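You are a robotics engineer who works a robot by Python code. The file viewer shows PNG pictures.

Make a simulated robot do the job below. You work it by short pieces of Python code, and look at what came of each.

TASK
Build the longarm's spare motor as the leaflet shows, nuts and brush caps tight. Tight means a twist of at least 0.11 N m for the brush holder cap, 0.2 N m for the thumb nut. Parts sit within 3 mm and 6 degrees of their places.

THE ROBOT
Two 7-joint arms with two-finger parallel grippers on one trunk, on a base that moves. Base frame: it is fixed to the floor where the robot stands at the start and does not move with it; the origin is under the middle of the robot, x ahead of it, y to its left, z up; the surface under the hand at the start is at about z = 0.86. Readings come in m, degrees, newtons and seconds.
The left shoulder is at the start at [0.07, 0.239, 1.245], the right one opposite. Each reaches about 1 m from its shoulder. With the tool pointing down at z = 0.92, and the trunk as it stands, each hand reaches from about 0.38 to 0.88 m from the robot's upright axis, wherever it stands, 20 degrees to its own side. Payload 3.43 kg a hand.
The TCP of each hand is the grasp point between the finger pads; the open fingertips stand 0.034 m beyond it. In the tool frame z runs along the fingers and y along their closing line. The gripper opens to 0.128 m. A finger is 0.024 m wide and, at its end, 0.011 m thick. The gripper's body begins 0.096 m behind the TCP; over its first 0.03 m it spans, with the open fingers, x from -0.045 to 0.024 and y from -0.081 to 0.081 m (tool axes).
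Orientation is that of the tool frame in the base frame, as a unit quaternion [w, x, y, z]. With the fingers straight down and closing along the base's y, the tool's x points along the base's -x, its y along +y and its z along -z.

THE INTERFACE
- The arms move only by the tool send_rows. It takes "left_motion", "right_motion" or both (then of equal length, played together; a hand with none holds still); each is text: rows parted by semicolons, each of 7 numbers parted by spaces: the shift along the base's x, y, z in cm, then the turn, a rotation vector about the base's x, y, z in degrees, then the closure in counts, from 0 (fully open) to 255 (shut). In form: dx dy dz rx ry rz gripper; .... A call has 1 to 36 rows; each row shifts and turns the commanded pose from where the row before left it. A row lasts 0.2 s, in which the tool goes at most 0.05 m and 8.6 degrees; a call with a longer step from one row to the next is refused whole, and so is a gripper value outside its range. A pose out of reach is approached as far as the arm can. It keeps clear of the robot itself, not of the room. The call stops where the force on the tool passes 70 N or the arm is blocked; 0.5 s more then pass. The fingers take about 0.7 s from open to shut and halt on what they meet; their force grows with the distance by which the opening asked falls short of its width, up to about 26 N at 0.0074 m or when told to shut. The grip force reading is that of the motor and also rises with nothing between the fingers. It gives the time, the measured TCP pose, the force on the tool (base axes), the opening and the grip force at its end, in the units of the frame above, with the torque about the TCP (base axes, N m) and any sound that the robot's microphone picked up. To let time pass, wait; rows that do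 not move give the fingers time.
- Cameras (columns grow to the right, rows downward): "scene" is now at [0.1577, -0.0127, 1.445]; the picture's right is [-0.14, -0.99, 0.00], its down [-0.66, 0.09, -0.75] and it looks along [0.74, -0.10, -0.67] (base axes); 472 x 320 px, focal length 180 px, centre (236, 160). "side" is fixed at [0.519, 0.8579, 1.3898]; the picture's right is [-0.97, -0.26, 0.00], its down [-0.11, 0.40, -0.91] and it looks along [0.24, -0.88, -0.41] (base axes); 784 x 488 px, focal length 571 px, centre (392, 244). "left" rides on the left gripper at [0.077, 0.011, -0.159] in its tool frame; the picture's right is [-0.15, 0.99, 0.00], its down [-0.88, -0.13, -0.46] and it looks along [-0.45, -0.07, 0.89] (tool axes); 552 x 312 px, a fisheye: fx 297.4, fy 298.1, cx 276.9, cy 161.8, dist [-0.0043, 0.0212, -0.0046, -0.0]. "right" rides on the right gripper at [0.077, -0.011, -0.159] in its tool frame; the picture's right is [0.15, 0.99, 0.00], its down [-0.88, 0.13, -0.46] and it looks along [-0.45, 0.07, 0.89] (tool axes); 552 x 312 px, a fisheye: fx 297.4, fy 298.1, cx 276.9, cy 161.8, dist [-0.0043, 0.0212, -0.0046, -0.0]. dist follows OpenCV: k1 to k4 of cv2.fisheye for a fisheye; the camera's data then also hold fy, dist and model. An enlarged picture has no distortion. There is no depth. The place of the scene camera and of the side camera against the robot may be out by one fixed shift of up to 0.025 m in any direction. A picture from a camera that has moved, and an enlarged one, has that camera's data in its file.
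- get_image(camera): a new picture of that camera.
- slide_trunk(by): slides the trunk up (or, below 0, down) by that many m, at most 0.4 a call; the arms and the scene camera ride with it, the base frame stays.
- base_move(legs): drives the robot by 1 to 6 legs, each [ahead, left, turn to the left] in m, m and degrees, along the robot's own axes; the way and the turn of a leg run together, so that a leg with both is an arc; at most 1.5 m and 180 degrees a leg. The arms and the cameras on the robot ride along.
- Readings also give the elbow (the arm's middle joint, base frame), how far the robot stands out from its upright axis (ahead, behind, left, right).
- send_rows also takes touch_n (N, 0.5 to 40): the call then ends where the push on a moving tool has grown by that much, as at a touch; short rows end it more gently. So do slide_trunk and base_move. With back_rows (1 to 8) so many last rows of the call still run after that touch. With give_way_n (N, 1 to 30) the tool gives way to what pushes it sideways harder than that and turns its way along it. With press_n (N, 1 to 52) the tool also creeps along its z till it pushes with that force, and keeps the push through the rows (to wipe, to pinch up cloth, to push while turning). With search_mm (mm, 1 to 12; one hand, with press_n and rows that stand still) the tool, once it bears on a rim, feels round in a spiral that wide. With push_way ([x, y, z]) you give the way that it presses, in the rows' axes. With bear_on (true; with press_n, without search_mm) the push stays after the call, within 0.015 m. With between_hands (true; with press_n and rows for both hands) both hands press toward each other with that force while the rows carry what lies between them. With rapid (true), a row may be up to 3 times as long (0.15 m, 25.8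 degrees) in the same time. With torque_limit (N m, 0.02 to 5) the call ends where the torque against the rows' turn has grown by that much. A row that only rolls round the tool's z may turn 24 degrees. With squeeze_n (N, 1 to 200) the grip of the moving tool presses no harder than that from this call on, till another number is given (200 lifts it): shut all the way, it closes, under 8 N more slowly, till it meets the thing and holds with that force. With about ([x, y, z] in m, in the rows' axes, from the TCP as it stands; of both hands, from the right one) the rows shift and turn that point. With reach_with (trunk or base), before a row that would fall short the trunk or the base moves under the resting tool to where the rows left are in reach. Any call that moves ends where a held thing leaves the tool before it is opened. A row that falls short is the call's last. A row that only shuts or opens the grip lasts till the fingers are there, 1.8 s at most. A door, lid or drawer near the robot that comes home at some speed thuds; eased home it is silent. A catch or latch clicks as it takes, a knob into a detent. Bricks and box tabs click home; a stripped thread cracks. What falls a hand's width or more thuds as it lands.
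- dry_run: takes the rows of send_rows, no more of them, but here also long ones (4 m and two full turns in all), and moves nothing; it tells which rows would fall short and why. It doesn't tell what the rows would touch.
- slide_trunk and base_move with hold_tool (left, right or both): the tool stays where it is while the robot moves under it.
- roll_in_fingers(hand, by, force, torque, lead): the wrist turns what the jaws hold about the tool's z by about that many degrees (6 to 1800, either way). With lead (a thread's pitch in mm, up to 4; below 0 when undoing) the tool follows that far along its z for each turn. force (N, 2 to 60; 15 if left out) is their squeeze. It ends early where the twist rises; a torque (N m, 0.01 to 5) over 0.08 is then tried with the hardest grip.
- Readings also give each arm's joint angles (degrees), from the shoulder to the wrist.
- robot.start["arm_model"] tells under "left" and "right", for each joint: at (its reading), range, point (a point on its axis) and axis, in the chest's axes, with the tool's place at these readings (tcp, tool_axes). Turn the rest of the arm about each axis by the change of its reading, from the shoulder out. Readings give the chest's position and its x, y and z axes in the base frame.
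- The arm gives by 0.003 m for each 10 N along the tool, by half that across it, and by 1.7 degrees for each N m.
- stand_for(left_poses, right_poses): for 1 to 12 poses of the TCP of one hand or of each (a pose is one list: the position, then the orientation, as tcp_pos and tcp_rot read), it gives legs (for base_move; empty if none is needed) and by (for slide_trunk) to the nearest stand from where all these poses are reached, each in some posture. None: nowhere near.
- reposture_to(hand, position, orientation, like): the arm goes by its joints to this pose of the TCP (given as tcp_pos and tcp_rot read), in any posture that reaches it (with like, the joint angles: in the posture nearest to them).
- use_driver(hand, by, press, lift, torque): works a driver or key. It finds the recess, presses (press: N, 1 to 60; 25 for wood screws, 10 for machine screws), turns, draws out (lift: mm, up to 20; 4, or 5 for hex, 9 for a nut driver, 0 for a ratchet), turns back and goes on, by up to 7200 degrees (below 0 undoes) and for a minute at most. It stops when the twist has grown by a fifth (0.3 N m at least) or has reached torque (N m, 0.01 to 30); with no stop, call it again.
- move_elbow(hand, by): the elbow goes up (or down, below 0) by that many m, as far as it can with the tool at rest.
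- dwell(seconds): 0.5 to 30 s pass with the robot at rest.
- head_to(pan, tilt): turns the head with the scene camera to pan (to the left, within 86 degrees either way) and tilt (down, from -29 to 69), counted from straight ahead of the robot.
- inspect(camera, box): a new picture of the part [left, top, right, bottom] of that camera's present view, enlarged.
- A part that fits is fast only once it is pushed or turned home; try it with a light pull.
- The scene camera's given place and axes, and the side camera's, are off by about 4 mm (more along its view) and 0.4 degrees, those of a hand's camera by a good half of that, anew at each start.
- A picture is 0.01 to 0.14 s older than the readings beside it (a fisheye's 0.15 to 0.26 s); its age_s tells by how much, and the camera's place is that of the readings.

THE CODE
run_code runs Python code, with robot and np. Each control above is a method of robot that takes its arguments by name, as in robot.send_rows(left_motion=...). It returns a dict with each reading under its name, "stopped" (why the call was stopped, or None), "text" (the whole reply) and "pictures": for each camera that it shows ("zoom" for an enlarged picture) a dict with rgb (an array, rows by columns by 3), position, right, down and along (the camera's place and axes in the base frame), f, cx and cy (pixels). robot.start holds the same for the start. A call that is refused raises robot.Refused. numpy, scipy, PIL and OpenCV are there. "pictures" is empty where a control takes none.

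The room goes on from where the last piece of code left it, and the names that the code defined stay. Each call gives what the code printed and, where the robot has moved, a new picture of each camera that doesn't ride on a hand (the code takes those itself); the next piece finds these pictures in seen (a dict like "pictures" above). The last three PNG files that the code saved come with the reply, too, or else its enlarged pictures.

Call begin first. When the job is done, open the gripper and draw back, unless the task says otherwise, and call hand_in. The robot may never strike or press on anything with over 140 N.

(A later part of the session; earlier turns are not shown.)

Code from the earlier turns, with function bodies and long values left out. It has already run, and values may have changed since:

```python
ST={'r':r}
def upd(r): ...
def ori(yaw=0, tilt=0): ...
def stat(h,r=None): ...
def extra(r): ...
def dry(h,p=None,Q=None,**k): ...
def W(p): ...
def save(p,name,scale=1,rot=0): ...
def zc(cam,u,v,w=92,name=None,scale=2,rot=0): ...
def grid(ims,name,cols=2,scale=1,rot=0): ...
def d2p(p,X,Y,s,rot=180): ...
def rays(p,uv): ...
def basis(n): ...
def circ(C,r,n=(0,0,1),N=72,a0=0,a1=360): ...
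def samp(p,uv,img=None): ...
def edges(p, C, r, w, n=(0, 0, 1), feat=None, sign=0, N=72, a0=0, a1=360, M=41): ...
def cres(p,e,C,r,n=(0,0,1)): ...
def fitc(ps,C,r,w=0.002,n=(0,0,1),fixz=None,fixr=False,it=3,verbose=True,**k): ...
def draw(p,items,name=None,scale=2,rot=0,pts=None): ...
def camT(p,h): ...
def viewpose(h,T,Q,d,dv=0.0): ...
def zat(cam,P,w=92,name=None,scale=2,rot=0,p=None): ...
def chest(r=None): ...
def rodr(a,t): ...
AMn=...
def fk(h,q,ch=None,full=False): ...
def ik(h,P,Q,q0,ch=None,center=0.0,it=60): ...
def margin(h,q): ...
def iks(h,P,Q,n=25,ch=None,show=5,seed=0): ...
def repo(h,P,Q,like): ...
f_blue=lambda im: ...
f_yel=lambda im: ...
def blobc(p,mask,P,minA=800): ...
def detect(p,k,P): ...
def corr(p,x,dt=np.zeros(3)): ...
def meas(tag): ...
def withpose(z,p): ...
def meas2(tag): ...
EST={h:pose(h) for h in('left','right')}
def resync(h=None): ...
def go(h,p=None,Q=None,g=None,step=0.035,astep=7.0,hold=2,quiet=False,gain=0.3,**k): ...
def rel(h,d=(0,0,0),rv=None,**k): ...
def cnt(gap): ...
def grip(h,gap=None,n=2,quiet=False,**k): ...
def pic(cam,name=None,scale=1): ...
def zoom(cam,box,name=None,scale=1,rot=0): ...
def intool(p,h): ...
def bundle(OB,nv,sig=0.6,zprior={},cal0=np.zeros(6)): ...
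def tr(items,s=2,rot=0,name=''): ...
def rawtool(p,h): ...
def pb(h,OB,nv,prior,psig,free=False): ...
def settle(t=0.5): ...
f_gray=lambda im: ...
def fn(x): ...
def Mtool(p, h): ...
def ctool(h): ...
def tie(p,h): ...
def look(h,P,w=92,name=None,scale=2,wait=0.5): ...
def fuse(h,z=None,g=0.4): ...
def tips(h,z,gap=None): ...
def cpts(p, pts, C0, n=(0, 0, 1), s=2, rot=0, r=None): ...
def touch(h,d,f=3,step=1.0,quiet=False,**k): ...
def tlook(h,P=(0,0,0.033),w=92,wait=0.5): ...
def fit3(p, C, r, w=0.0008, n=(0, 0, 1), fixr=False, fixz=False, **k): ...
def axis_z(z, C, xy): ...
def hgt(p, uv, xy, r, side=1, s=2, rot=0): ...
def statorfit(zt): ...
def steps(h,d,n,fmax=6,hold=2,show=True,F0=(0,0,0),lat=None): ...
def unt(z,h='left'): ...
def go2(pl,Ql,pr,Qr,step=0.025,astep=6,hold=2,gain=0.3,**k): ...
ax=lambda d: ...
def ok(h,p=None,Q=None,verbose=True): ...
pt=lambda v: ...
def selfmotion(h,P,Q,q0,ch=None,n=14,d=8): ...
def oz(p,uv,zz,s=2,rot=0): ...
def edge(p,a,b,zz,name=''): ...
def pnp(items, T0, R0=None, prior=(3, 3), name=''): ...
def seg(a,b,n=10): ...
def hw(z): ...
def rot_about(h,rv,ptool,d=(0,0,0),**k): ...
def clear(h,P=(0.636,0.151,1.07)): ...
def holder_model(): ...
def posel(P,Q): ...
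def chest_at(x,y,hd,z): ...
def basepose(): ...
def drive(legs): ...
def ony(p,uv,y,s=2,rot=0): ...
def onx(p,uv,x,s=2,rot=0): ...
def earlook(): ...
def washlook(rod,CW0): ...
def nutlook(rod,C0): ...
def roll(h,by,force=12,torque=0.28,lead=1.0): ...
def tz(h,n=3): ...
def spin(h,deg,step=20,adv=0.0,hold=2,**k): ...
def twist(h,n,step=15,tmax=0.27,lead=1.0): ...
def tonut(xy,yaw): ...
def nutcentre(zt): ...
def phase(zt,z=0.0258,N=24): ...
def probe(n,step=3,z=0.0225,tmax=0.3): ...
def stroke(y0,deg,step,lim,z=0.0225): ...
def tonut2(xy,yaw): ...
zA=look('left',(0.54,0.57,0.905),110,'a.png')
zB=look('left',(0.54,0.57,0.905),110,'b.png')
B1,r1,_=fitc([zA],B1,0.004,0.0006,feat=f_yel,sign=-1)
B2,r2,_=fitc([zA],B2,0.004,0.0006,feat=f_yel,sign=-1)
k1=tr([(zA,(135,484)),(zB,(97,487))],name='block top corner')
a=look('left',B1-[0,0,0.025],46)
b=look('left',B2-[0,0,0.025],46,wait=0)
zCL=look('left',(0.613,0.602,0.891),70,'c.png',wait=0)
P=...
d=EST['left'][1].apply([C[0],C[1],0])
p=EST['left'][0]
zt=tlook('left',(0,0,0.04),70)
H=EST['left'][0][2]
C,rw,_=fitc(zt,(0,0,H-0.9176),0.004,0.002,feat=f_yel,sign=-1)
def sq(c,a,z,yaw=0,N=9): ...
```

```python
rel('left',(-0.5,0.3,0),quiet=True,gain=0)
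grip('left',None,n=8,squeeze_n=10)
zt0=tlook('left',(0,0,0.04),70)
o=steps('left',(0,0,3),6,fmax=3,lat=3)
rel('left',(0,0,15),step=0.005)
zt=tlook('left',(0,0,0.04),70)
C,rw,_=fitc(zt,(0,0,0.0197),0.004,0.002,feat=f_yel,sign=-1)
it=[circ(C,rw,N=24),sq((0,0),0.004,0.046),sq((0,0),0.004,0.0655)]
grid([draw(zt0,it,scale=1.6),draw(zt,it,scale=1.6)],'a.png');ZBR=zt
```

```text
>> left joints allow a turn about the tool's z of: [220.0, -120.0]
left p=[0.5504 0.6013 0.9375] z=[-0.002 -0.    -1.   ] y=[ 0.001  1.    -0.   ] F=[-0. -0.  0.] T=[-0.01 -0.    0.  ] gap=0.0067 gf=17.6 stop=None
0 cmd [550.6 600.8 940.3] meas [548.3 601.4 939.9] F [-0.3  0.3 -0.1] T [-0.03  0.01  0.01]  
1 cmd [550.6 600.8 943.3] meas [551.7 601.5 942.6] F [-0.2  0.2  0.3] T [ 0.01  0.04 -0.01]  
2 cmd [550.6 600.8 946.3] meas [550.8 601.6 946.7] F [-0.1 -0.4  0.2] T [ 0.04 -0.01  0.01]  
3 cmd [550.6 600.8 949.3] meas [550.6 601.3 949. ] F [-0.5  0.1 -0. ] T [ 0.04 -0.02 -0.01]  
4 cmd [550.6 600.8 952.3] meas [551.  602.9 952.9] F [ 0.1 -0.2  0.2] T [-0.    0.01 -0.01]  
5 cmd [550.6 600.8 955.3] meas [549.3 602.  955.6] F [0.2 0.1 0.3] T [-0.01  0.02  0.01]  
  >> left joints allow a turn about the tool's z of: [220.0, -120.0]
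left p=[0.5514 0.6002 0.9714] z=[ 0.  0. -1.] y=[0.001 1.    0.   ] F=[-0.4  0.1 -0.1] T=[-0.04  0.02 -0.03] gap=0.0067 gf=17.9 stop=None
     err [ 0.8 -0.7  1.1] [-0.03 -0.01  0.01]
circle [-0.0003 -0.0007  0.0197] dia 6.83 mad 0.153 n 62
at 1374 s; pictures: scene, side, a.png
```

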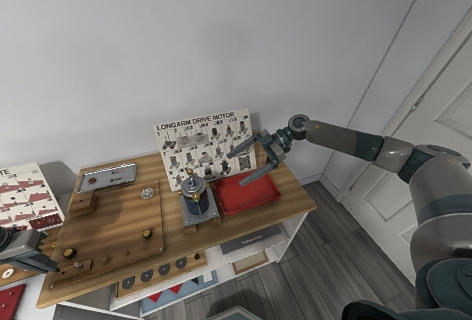

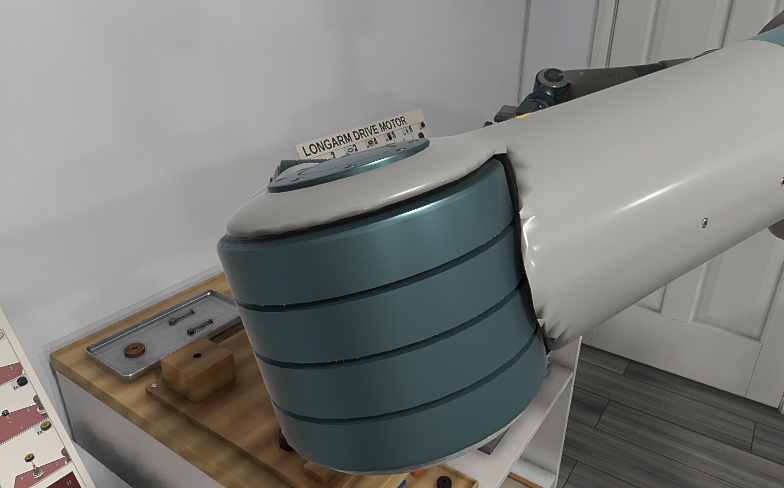

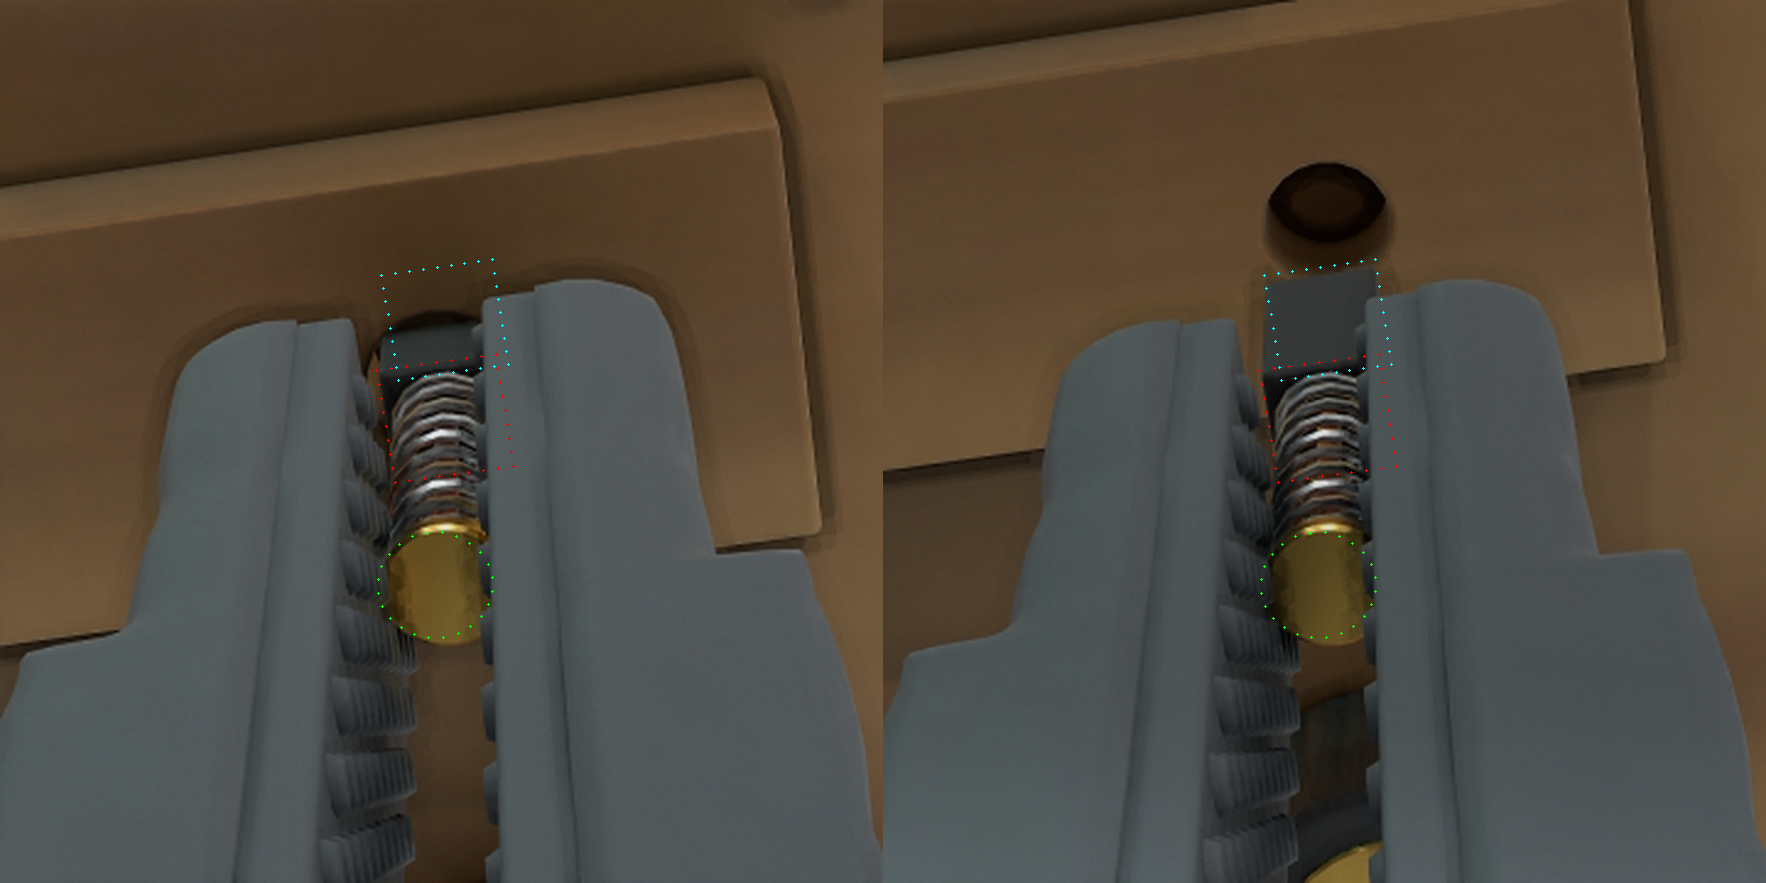

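```python
P=(0.60,0.52,1.09)
if ok('left',P,ori(0)): go('left',P,ori(0),quiet=True,step=0.025)
QL=ori(90,-90);QR=ori(270,-90)
print(chest()[0],ST['r']['left_joint angles'],AMn['left']['lo'],AMn['left']['hi'])
for dz in (0,0.06,0.11):
    ch=(chest()[0]+[0,0,dz],chest()[1]);print('dz',dz)
    iks('left',(0.636,0.26,1.0155),QL,ch=ch,show=3)
    iks('right',(0.636,0.04,1.0155),QR,ch=ch,show=3)
```

```text
[0.0772 0.1903 1.3485] [80.3, 59.8, -80.9, 116.8, 85.9, -92.8, 56.6] [ -66.  -23. -147.    2. -164. -115. -172.] [170. 147. 147. 144. 164. 115. 172.]
dz 0
   [ 28.  35. -41.  88. -46.  58. -90.] margin 56.0 elbow [0.34 0.65 1.04]
   [ 21.  25. -22.  88. 117. -70.  99.] margin 45.0 elbow [0.31 0.6  0.99]
   [  77.   40. -125.   88. -146.  -52.   30.] margin 18.0 elbow [0.48 0.68 1.25]
   [ 27.  40. -38.  85. -41.  66. -94.] margin 49.0 elbow [ 0.32 -0.31  1.06]
   [ 20.  29. -17.  85. 121. -78.  97.] margin 37.0 elbow [ 0.3  -0.25  1.  ]
   [  76.   46. -125.   84. -153.  -60.   35.] margin 11.0 elbow [ 0.45 -0.34  1.26]
dz 0.06
   [  32.   35.  -54.   79.  -35.   57. -105.] margin 58.0 elbow [0.35 0.66 1.11]
   [ 26.  31. -42.  79. -46.  62. -98.] margin 53.0 elbow [0.33 0.63 1.08]
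   [ 19.  21. -21.  79. 116. -75.  91.] margin 40.0 elbow [0.31 0.57 1.04]
   [  26.   36.  -40.   75.  -41.   70. -101.] margin 45.0 elbow [ 0.32 -0.29  1.1 ]
   [ 20.  26. -17.  75. 119. -82.  89.] margin 33.0 elbow [ 0.3  -0.23  1.05]
   [  70.   41. -125.   75. -152.  -65.   32.] margin 12.0 elbow [ 0.45 -0.31  1.27]
dz 0.11
   [  26.   28.  -42.   70.  -45.   66. -105.] margin 49.0 elbow [0.34 0.61 1.12]
   [ 19.  18. -20.  70. 114. -78.  84.] margin 37.0 elbow [0.31 0.55 1.08]
   [  65.   32. -125.   70. -146.  -62.   27.] margin 18.0 elbow [0.48 0.63 1.28]
   [  26.   33.  -41.   66.  -41.   74. -108.] margin 41.0 elbow [ 0.33 -0.27  1.14]
   [ 20.  23. -16.  66. 117. -86.  81.] margin 29.0 elbow [ 0.31 -0.21  1.09]
   [  64.   37. -125.   66. -151.  -69.   31.] margin 13.0 elbow [ 0.46 -0.29  1.29]
at 1376 s; pictures: scene, side
```

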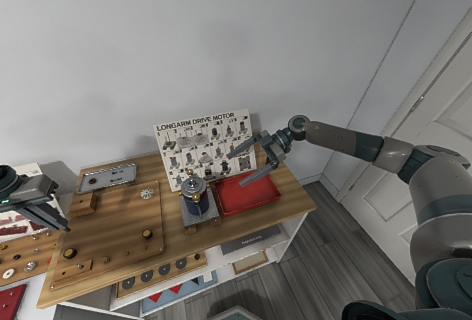

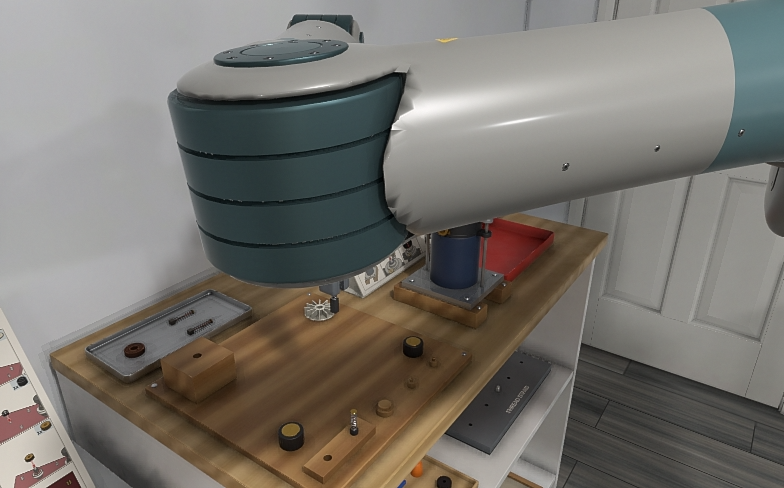

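```python
r=upd(robot.slide_trunk(by=0.09));resync();print(chest()[0])
for P,Q in (((0.62,-0.04,1.19),ori(130,25)),((0.63,0.02,1.18),ori(180,0)),((0.655,0.165,1.15),ori(180,-10))):
    if not ok('right',P,Q): break
    r=go('right',P,Q,step=0.025,astep=7,quiet=True)
stat('right');clear('right')
for P,Q in (((0.62,0.47,1.14),ori(45,-15)),((0.63,0.42,1.10),ori(80,-50)),((0.636,0.36,1.05),ori(90,-80)),((0.636,0.31,1.0155),QL)):
    if not ok('left',P,Q): break
    r=go('left',P,Q,step=0.02,astep=6,quiet=True);print(ST['r']['left_joint angles'])
    if r['stopped']: break
stat('left');clear('left')
zl=look('left',(0.636,0.225,1.0155),110,'a.png');zr=look('right',(0.636,0.225,1.0155),110,'b.png',wait=0)
```

```text
[0.0779 0.1918 1.4401]
right p=[0.6546 0.163  1.1489] z=[ 0.174  0.002 -0.985] y=[ 0.    -1.    -0.002] F=[ 0.   0.3 -0.2] T=[ 0.04  0.03 -0.02] gap=0.1277 gf=0.0 stop=None
right q [79.8, 20.6, -85.3, 106.6, -109.1, 92.6, 84.6] elbow [ 0.548 -0.169  1.367] link distances [0.446 0.315]
left p=[0.6186 0.4726 1.1417] z=[-0.179 -0.185 -0.966] y=[-0.708  0.706 -0.004] F=[ 0.2 -0.4 -0.3] T=[ 0.   -0.03  0.  ] gap=0.0067 gf=17.9 stop=None
     err [-1.4  2.6  1.7] [-0.07 -0.24  0.07]
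[75.3, 53.5, -80.0, 104.8, 95.6, -88.5, 95.7]
[57.0, 56.5, -70.5, 94.7, 120.6, -65.2, 102.0]
[36.6, 48.0, -59.0, 83.4, 145.6, -58.1, 77.9]
[28.5, 35.8, -48.3, 73.2, 143.5, -65.7, 73.0]
left p=[0.6358 0.3103 1.0157] z=[-0.002 -1.    -0.004] y=[-1.     0.002  0.008] F=[-0.1 -0.1 -0.5] T=[0.04 0.01 0.  ] gap=0.0067 gf=17.7 stop=None
left q [28.5, 35.8, -48.3, 73.2, 143.5, -65.7, 73.0] elbow [0.336 0.661 1.132] link distances [0.587 0.398]
at 1394 s; pictures: scene, side, a.png, b.png
```

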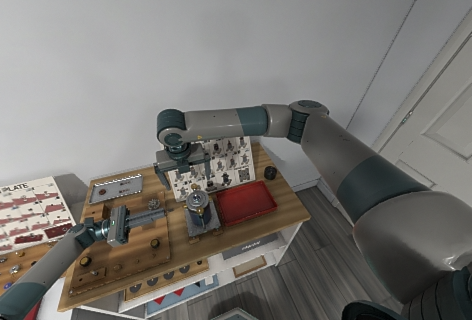

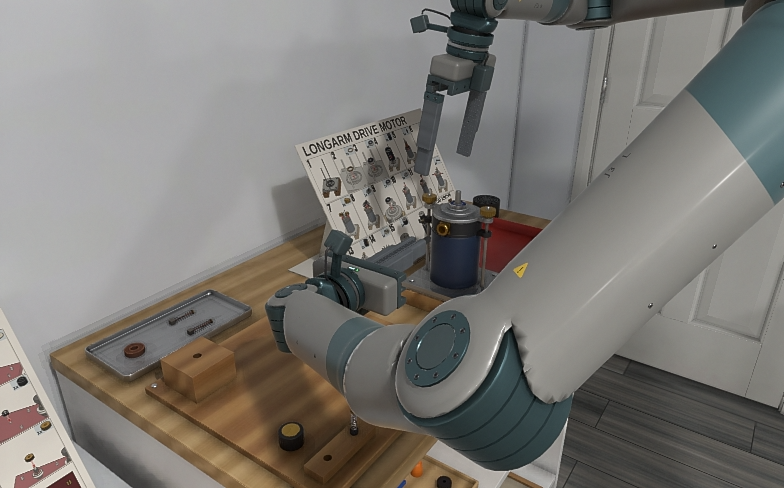

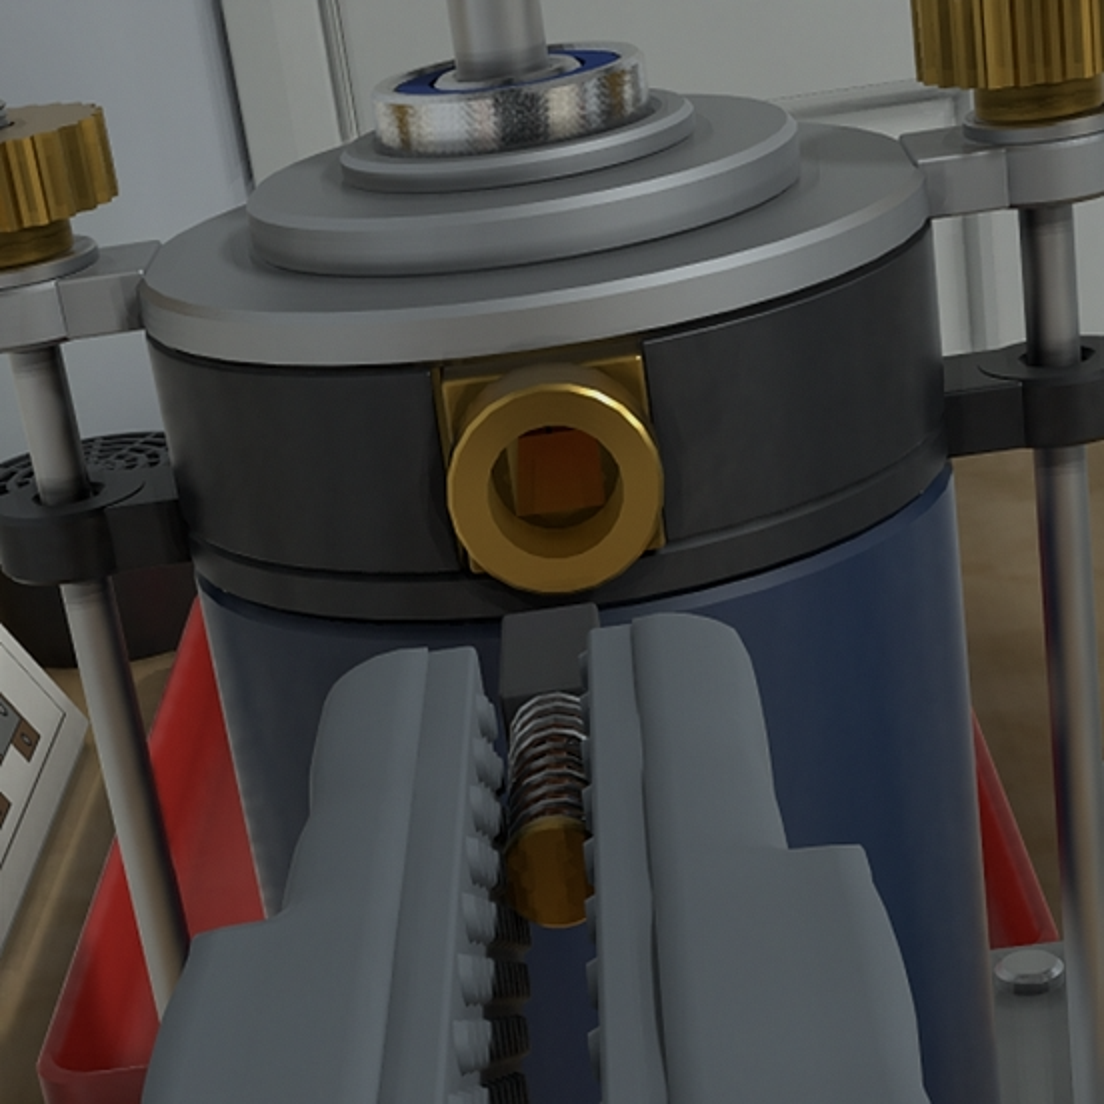

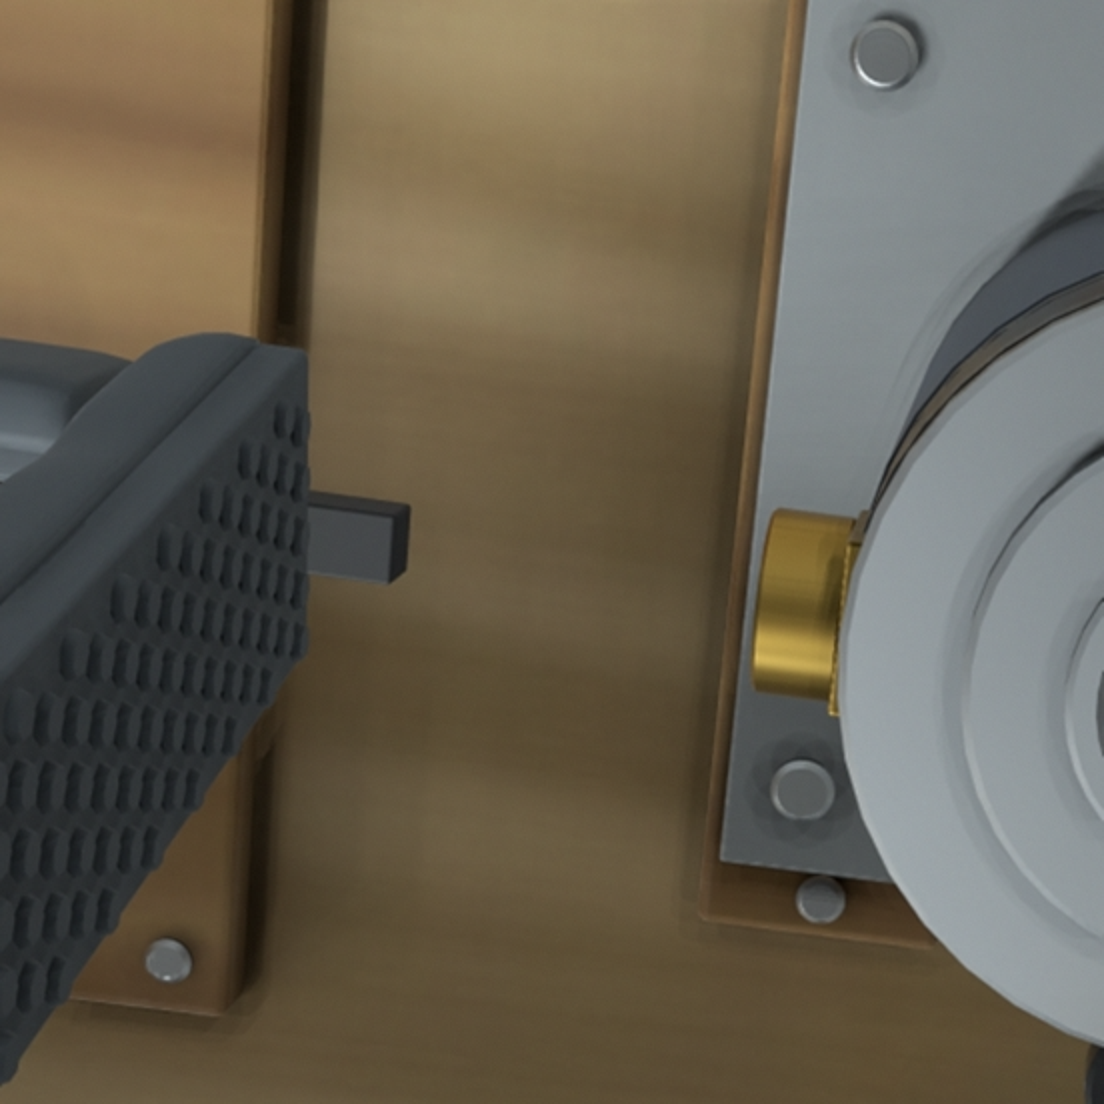

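```python
NL,rn,_=fitc(zl,(0.636,0.205,1.0155),0.0065,0.001,n=(0,1,0),feat=f_gray,sign=1)
go('left',(0.636,0.275,1.0155),QL,step=0.008,quiet=True);stat('left')
def brushlook(h,o,P,ztip=0.0648,w=56):
    zt=tlook(h,(0,0,0.066),w);zo=look(o,P,46,wait=0)
    D=abs(EST[h][0][1]-P[1])
    C,r_,_=fitc(zt,(0,0,D),0.0065,0.0015,feat=f_gray,sign=1)
    draw(zt,[circ(C,r_,N=36),sq((0,0),0.004,ztip),sq(C,0.0045,D+0.009)],'a.png');save(zo,'b.png',2)
    return zt,zo,C
zt,zo,C=brushlook('left','right',(0.636,0.205,1.0155))
```

```text
circle [0.6354 0.205  1.0169] dia 13.02 mad 0.025 n 75
left p=[0.6361 0.2726 1.0158] z=[-0.004 -1.    -0.001] y=[-1.     0.004  0.001] F=[ 0.1 -0.2  0.1] T=[-0.01 -0.   -0.04] gap=0.0067 gf=17.9 stop=None
circle [0.0008 0.001  0.0693] dia 12.89 mad 0.056 n 59
at 1396 s; pictures: scene, side, a.png, b.png
```

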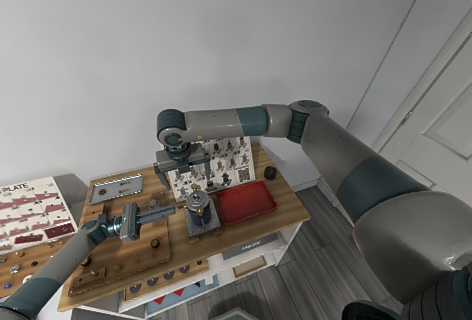

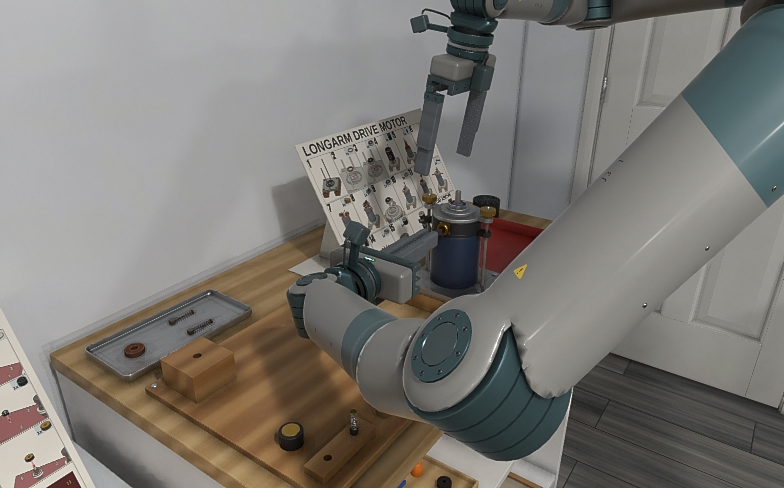

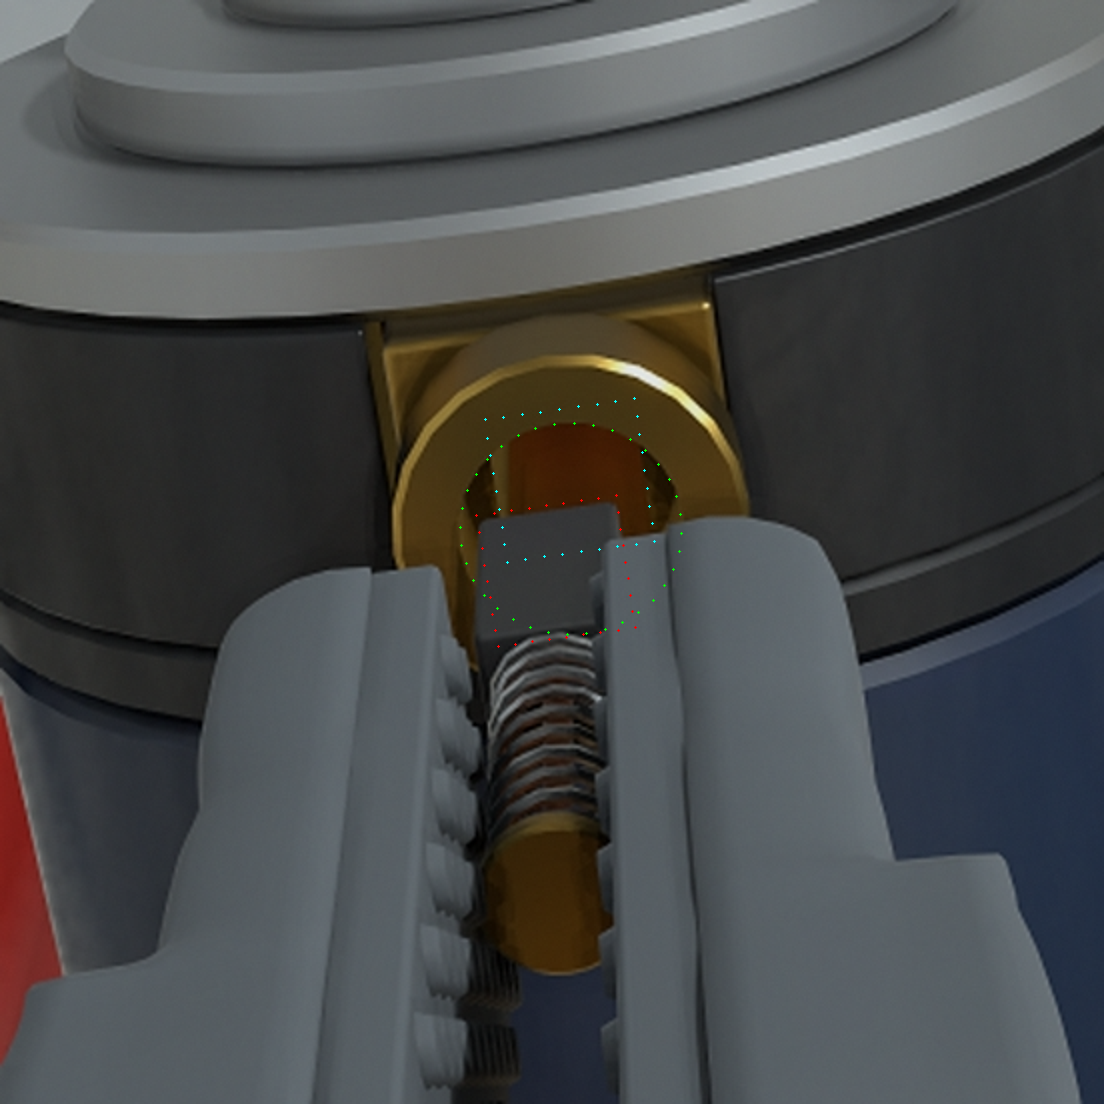

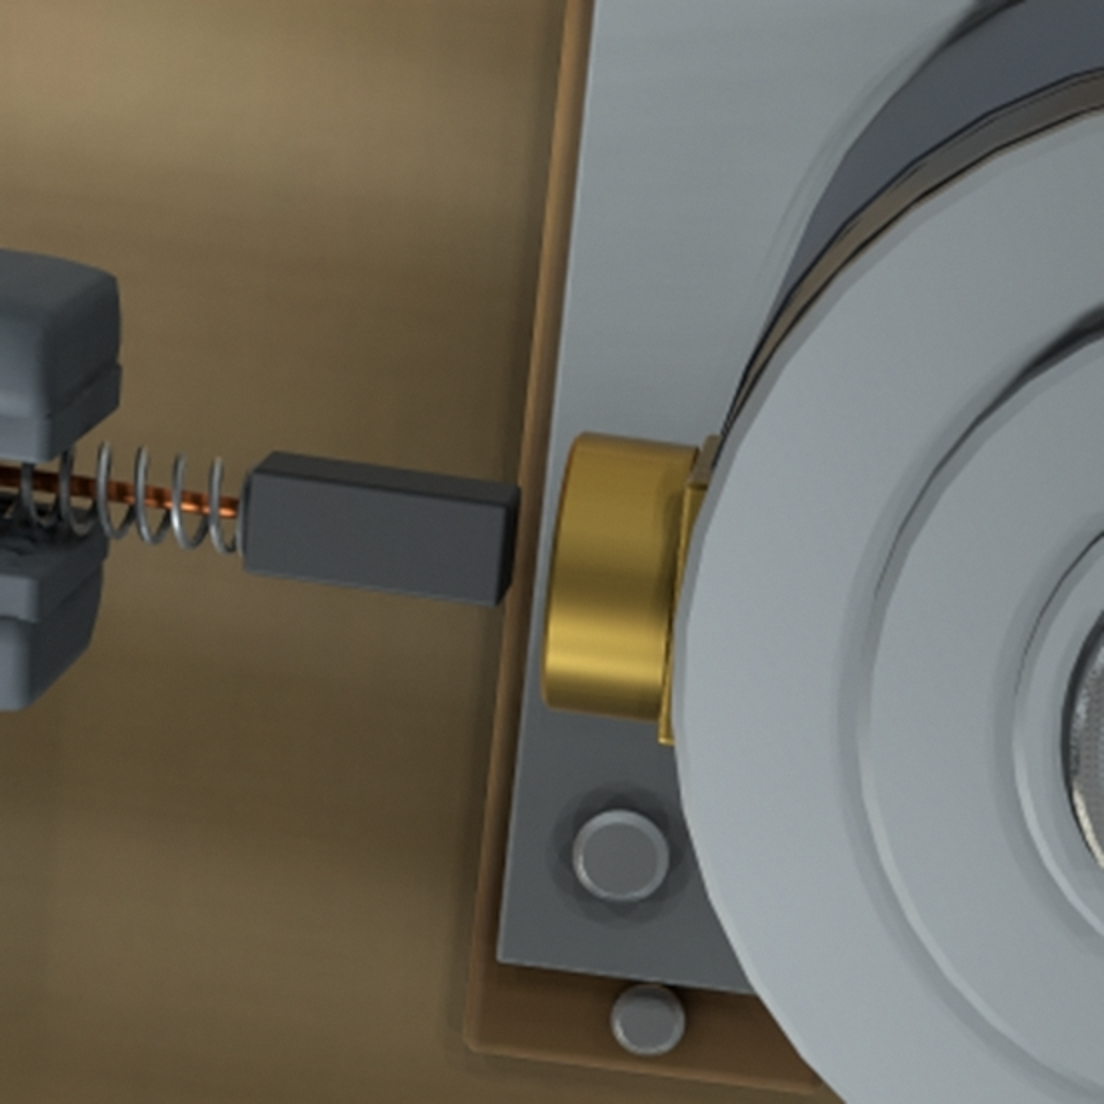

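```python
rel('left',(-1.1,0,1.25),quiet=True,gain=0)
o=steps('left',(0,-3,0),3,fmax=1.5,lat=1.5)
zt=tlook('left',(0,0,0.06),56);zo=look('right',(0.636,0.21,1.0155),46,wait=0);grid([zt,zo],'a.png',scale=1.6)
if len(o)==3: o=steps('left',(0,-1.2,0),7,fmax=1.3,lat=1.5)
zt=tlook('left',(0,0,0.06),56);zo=look('right',(0.636,0.21,1.0155),46,wait=0);grid([zt,zo],'b.png',scale=1.6)
```

```text
0 cmd [ 634.9  271.3 1016.8] meas [ 636.3  270.7 1017.2] F [ 0.3 -0.   0.3] T [-0.    0.01  0.01]  
1 cmd [ 634.9  268.3 1016.8] meas [ 635.   267.8 1016.8] F [ 0.  -0.1 -0.1] T [-0.02 -0.03  0.  ]  
2 cmd [ 634.9  265.3 1016.8] meas [ 636.3  265.5 1015.8] F [-0.2 -0.1 -0.3] T [0.02 0.01 0.01]  
0 cmd [ 634.9  264.1 1016.8] meas [ 634.1  263.8 1016.6] F [ 0.1 -0.5  0.3] T [0.04 0.03 0.  ]  
1 cmd [ 634.9  262.9 1016.8] meas [ 635.5  263.7 1017.6] F [ 0.1  0.1 -0.6] T [ 0.01 -0.01 -0.01]  
2 cmd [ 634.9  261.7 1016.8] meas [ 635.5  262.9 1017.3] F [ 0.4  0.3 -0.3] T [ 0.01  0.03 -0.01]  
3 cmd [ 634.9  260.5 1016.8] meas [ 635.9  260.5 1016.7] F [-0.   0.1 -0.3] T [ 0.03 -0.01 -0.03]  
4 cmd [ 634.9  259.3 1016.8] meas [ 635.9  260.5 1016.8] F [-0.  -0.1 -0.3] T [ 0.05 -0.01 -0.01]  
5 cmd [ 634.9  258.1 1016.8] meas [ 633.9  259.5 1016.5] F [-0.1  0.1 -0.2] T [-0.03 -0.01  0.01]  
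6 cmd [ 634.9  256.9 1016.8] meas [ 634.9  257.5 1017.2] F [ 0.  -0.2 -0.2] T [0.01 0.04 0.02]
at 1405 s; pictures: scene, side, a.png, b.png
```

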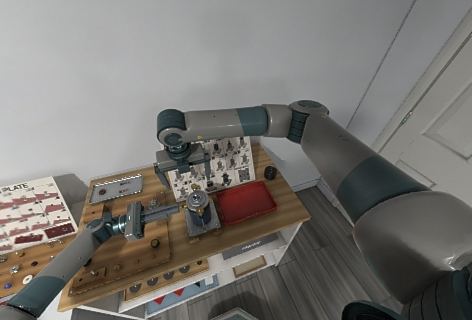

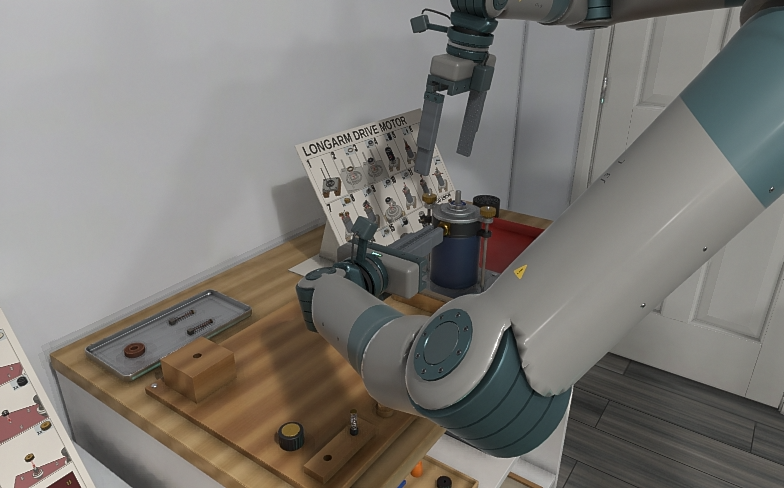

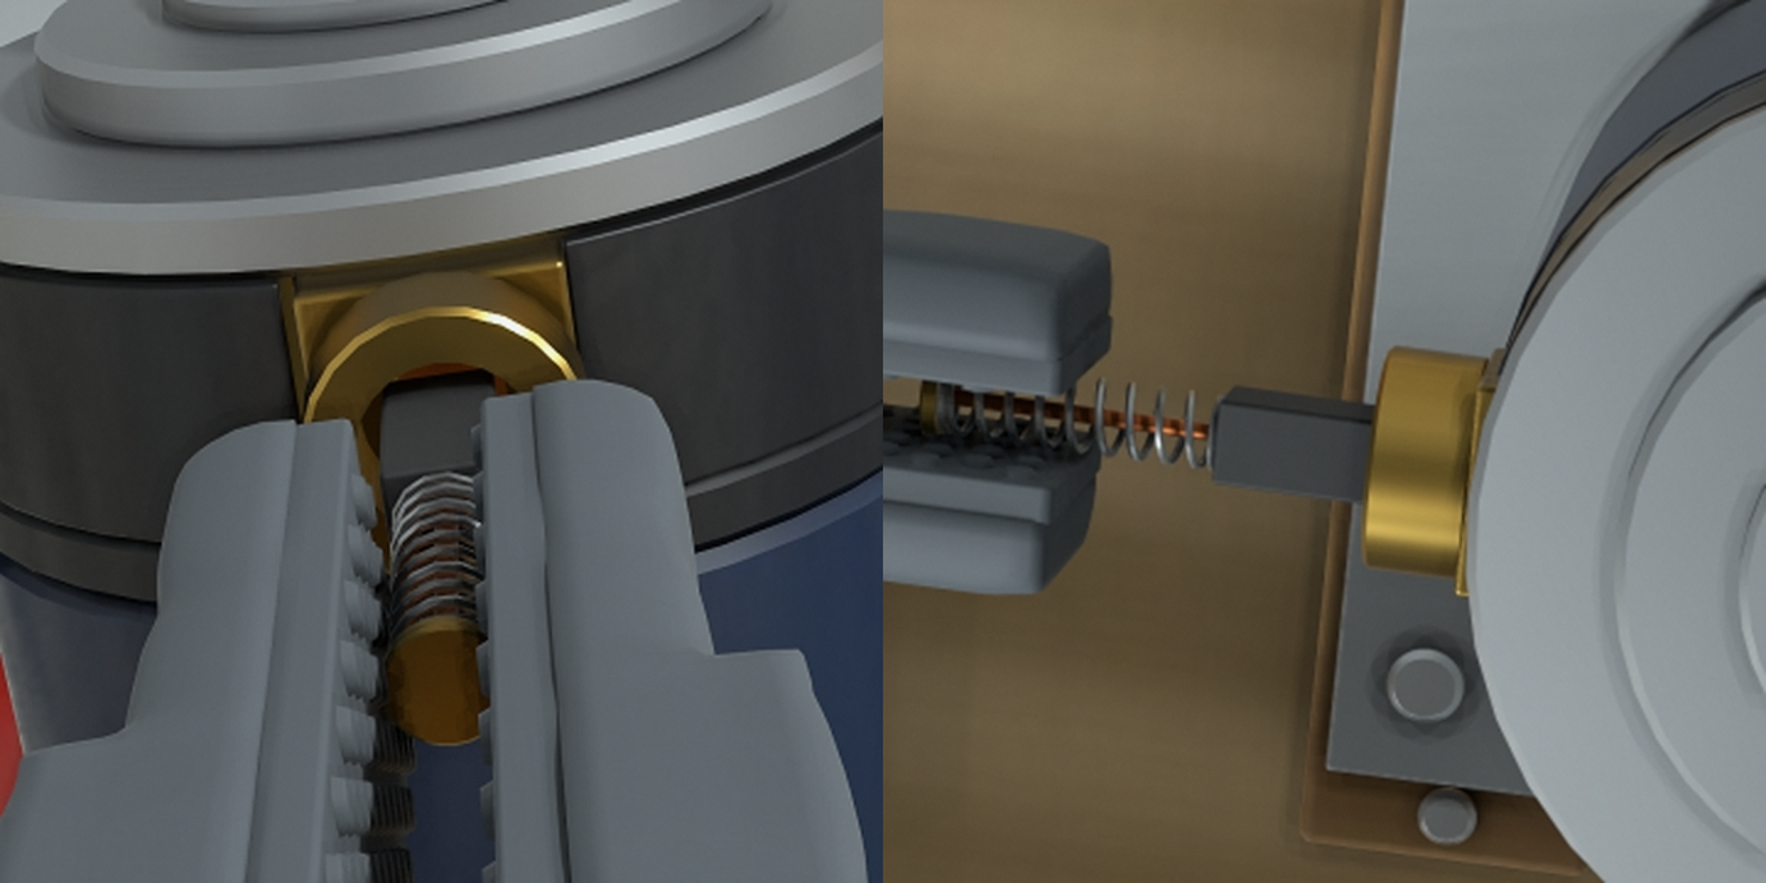

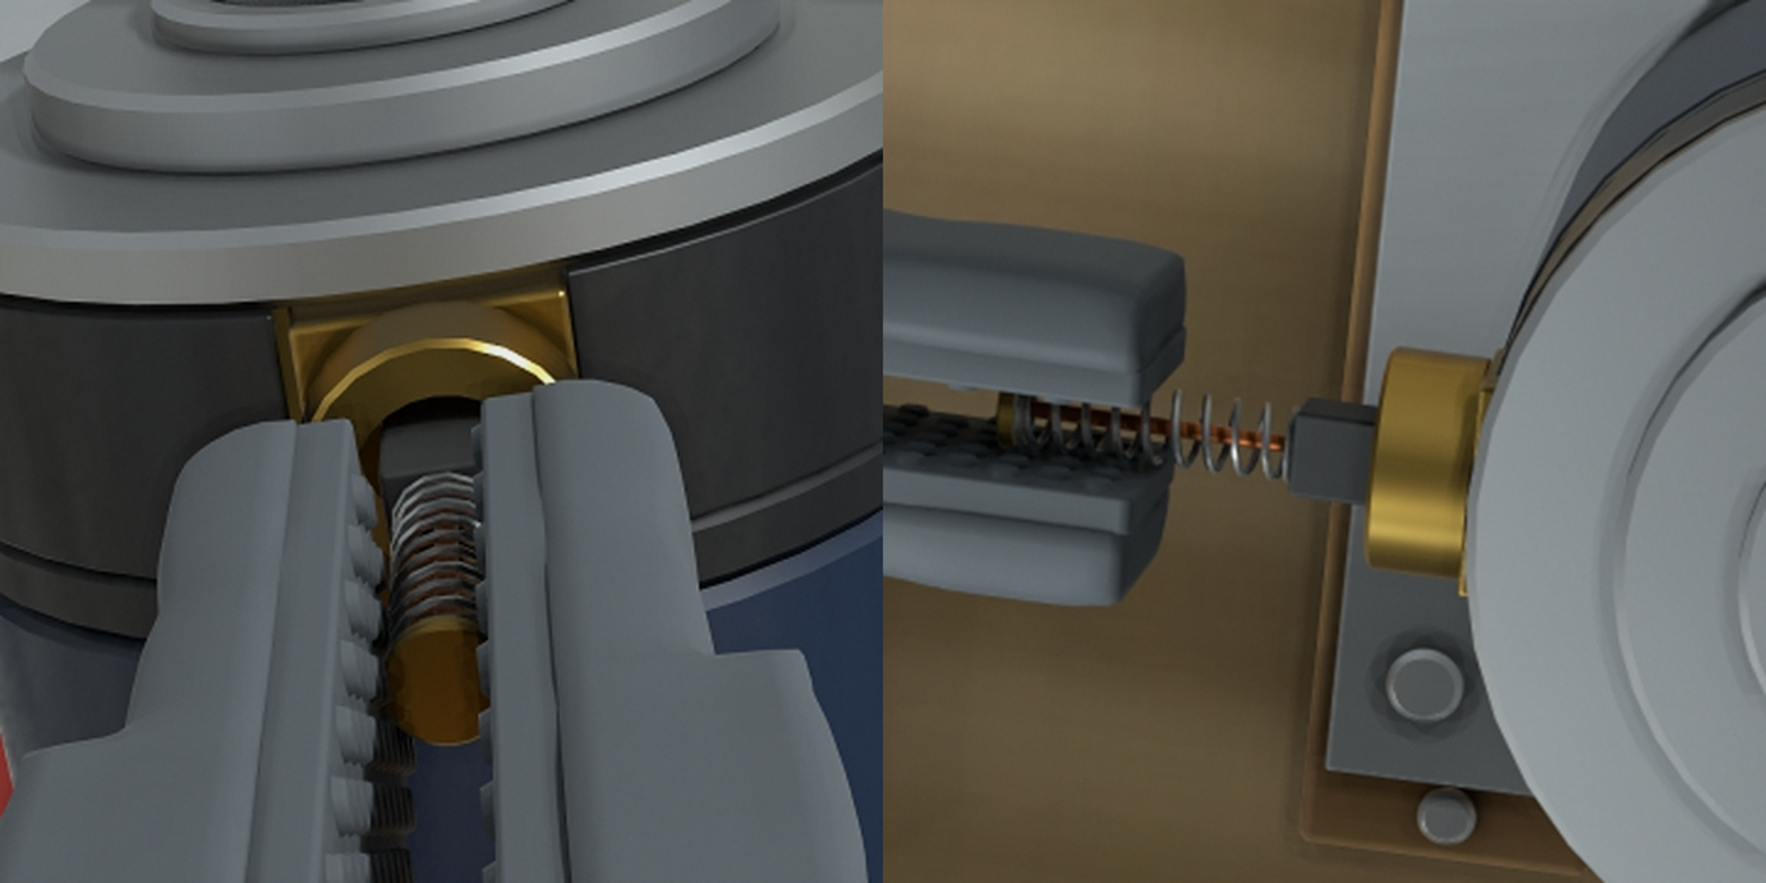

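```python
o=steps('left',(0,-2.65,0),6,fmax=1.5,lat=1.8)
zo0=look('right',(0.636,0.21,1.0155),46)
if len(o)==6:
    grip('left',0.018,n=5)
    rel('left',(0,22,0),step=0.005,quiet=True,gain=0)
zt=tlook('left',(0,0,0.05),56);zo=look('right',(0.636,0.21,1.0155),46,wait=0);grid([zo0,zo],'a.png',scale=1.6);save(zt,'b.png',2)
```

```text
0 cmd [ 634.9  254.2 1016.8] meas [ 635.2  255.  1016.8] F [0.1 0.3 0.1] T [ 0.01  0.03 -0.01]  
1 cmd [ 634.9  251.6 1016.8] meas [ 634.8  251.3 1017.6] F [0.3 0.1 0.2] T [-0.02 -0.03 -0.01]  
2 cmd [ 634.9  248.9 1016.8] meas [ 635.4  250.4 1017.5] F [ 0.1  0.1 -0.4] T [ 0.01  0.03 -0.01]  
3 cmd [ 634.9  246.3 1016.8] meas [ 634.2  245.8 1017.6] F [-0.3  0.5 -0.9] T [ 0.06 -0.02  0.03]  
4 cmd [ 634.9  243.6 1016.8] meas [ 635.1  244.6 1016.3] F [-0.6  0.1 -0.8] T [ 0.01 -0.01  0.01]  
5 cmd [ 634.9  241.  1016.8] meas [ 635.1  241.6 1016.3] F [ 0.3  0.1 -0.1] T [ 0.    0.   -0.02]  
  >> left joints allow a turn about the tool's z of: [260.0, -110.0]
left p=[0.6349 0.2416 1.0162] z=[-0.003 -1.     0.   ] y=[-1.     0.003  0.   ] F=[ 0.1 -0.1 -0.1] T=[-0.03  0.02  0.02] gap=0.0178 gf=0.1 stop=None
at 1413 s; pictures: scene, side, a.png, b.png
```

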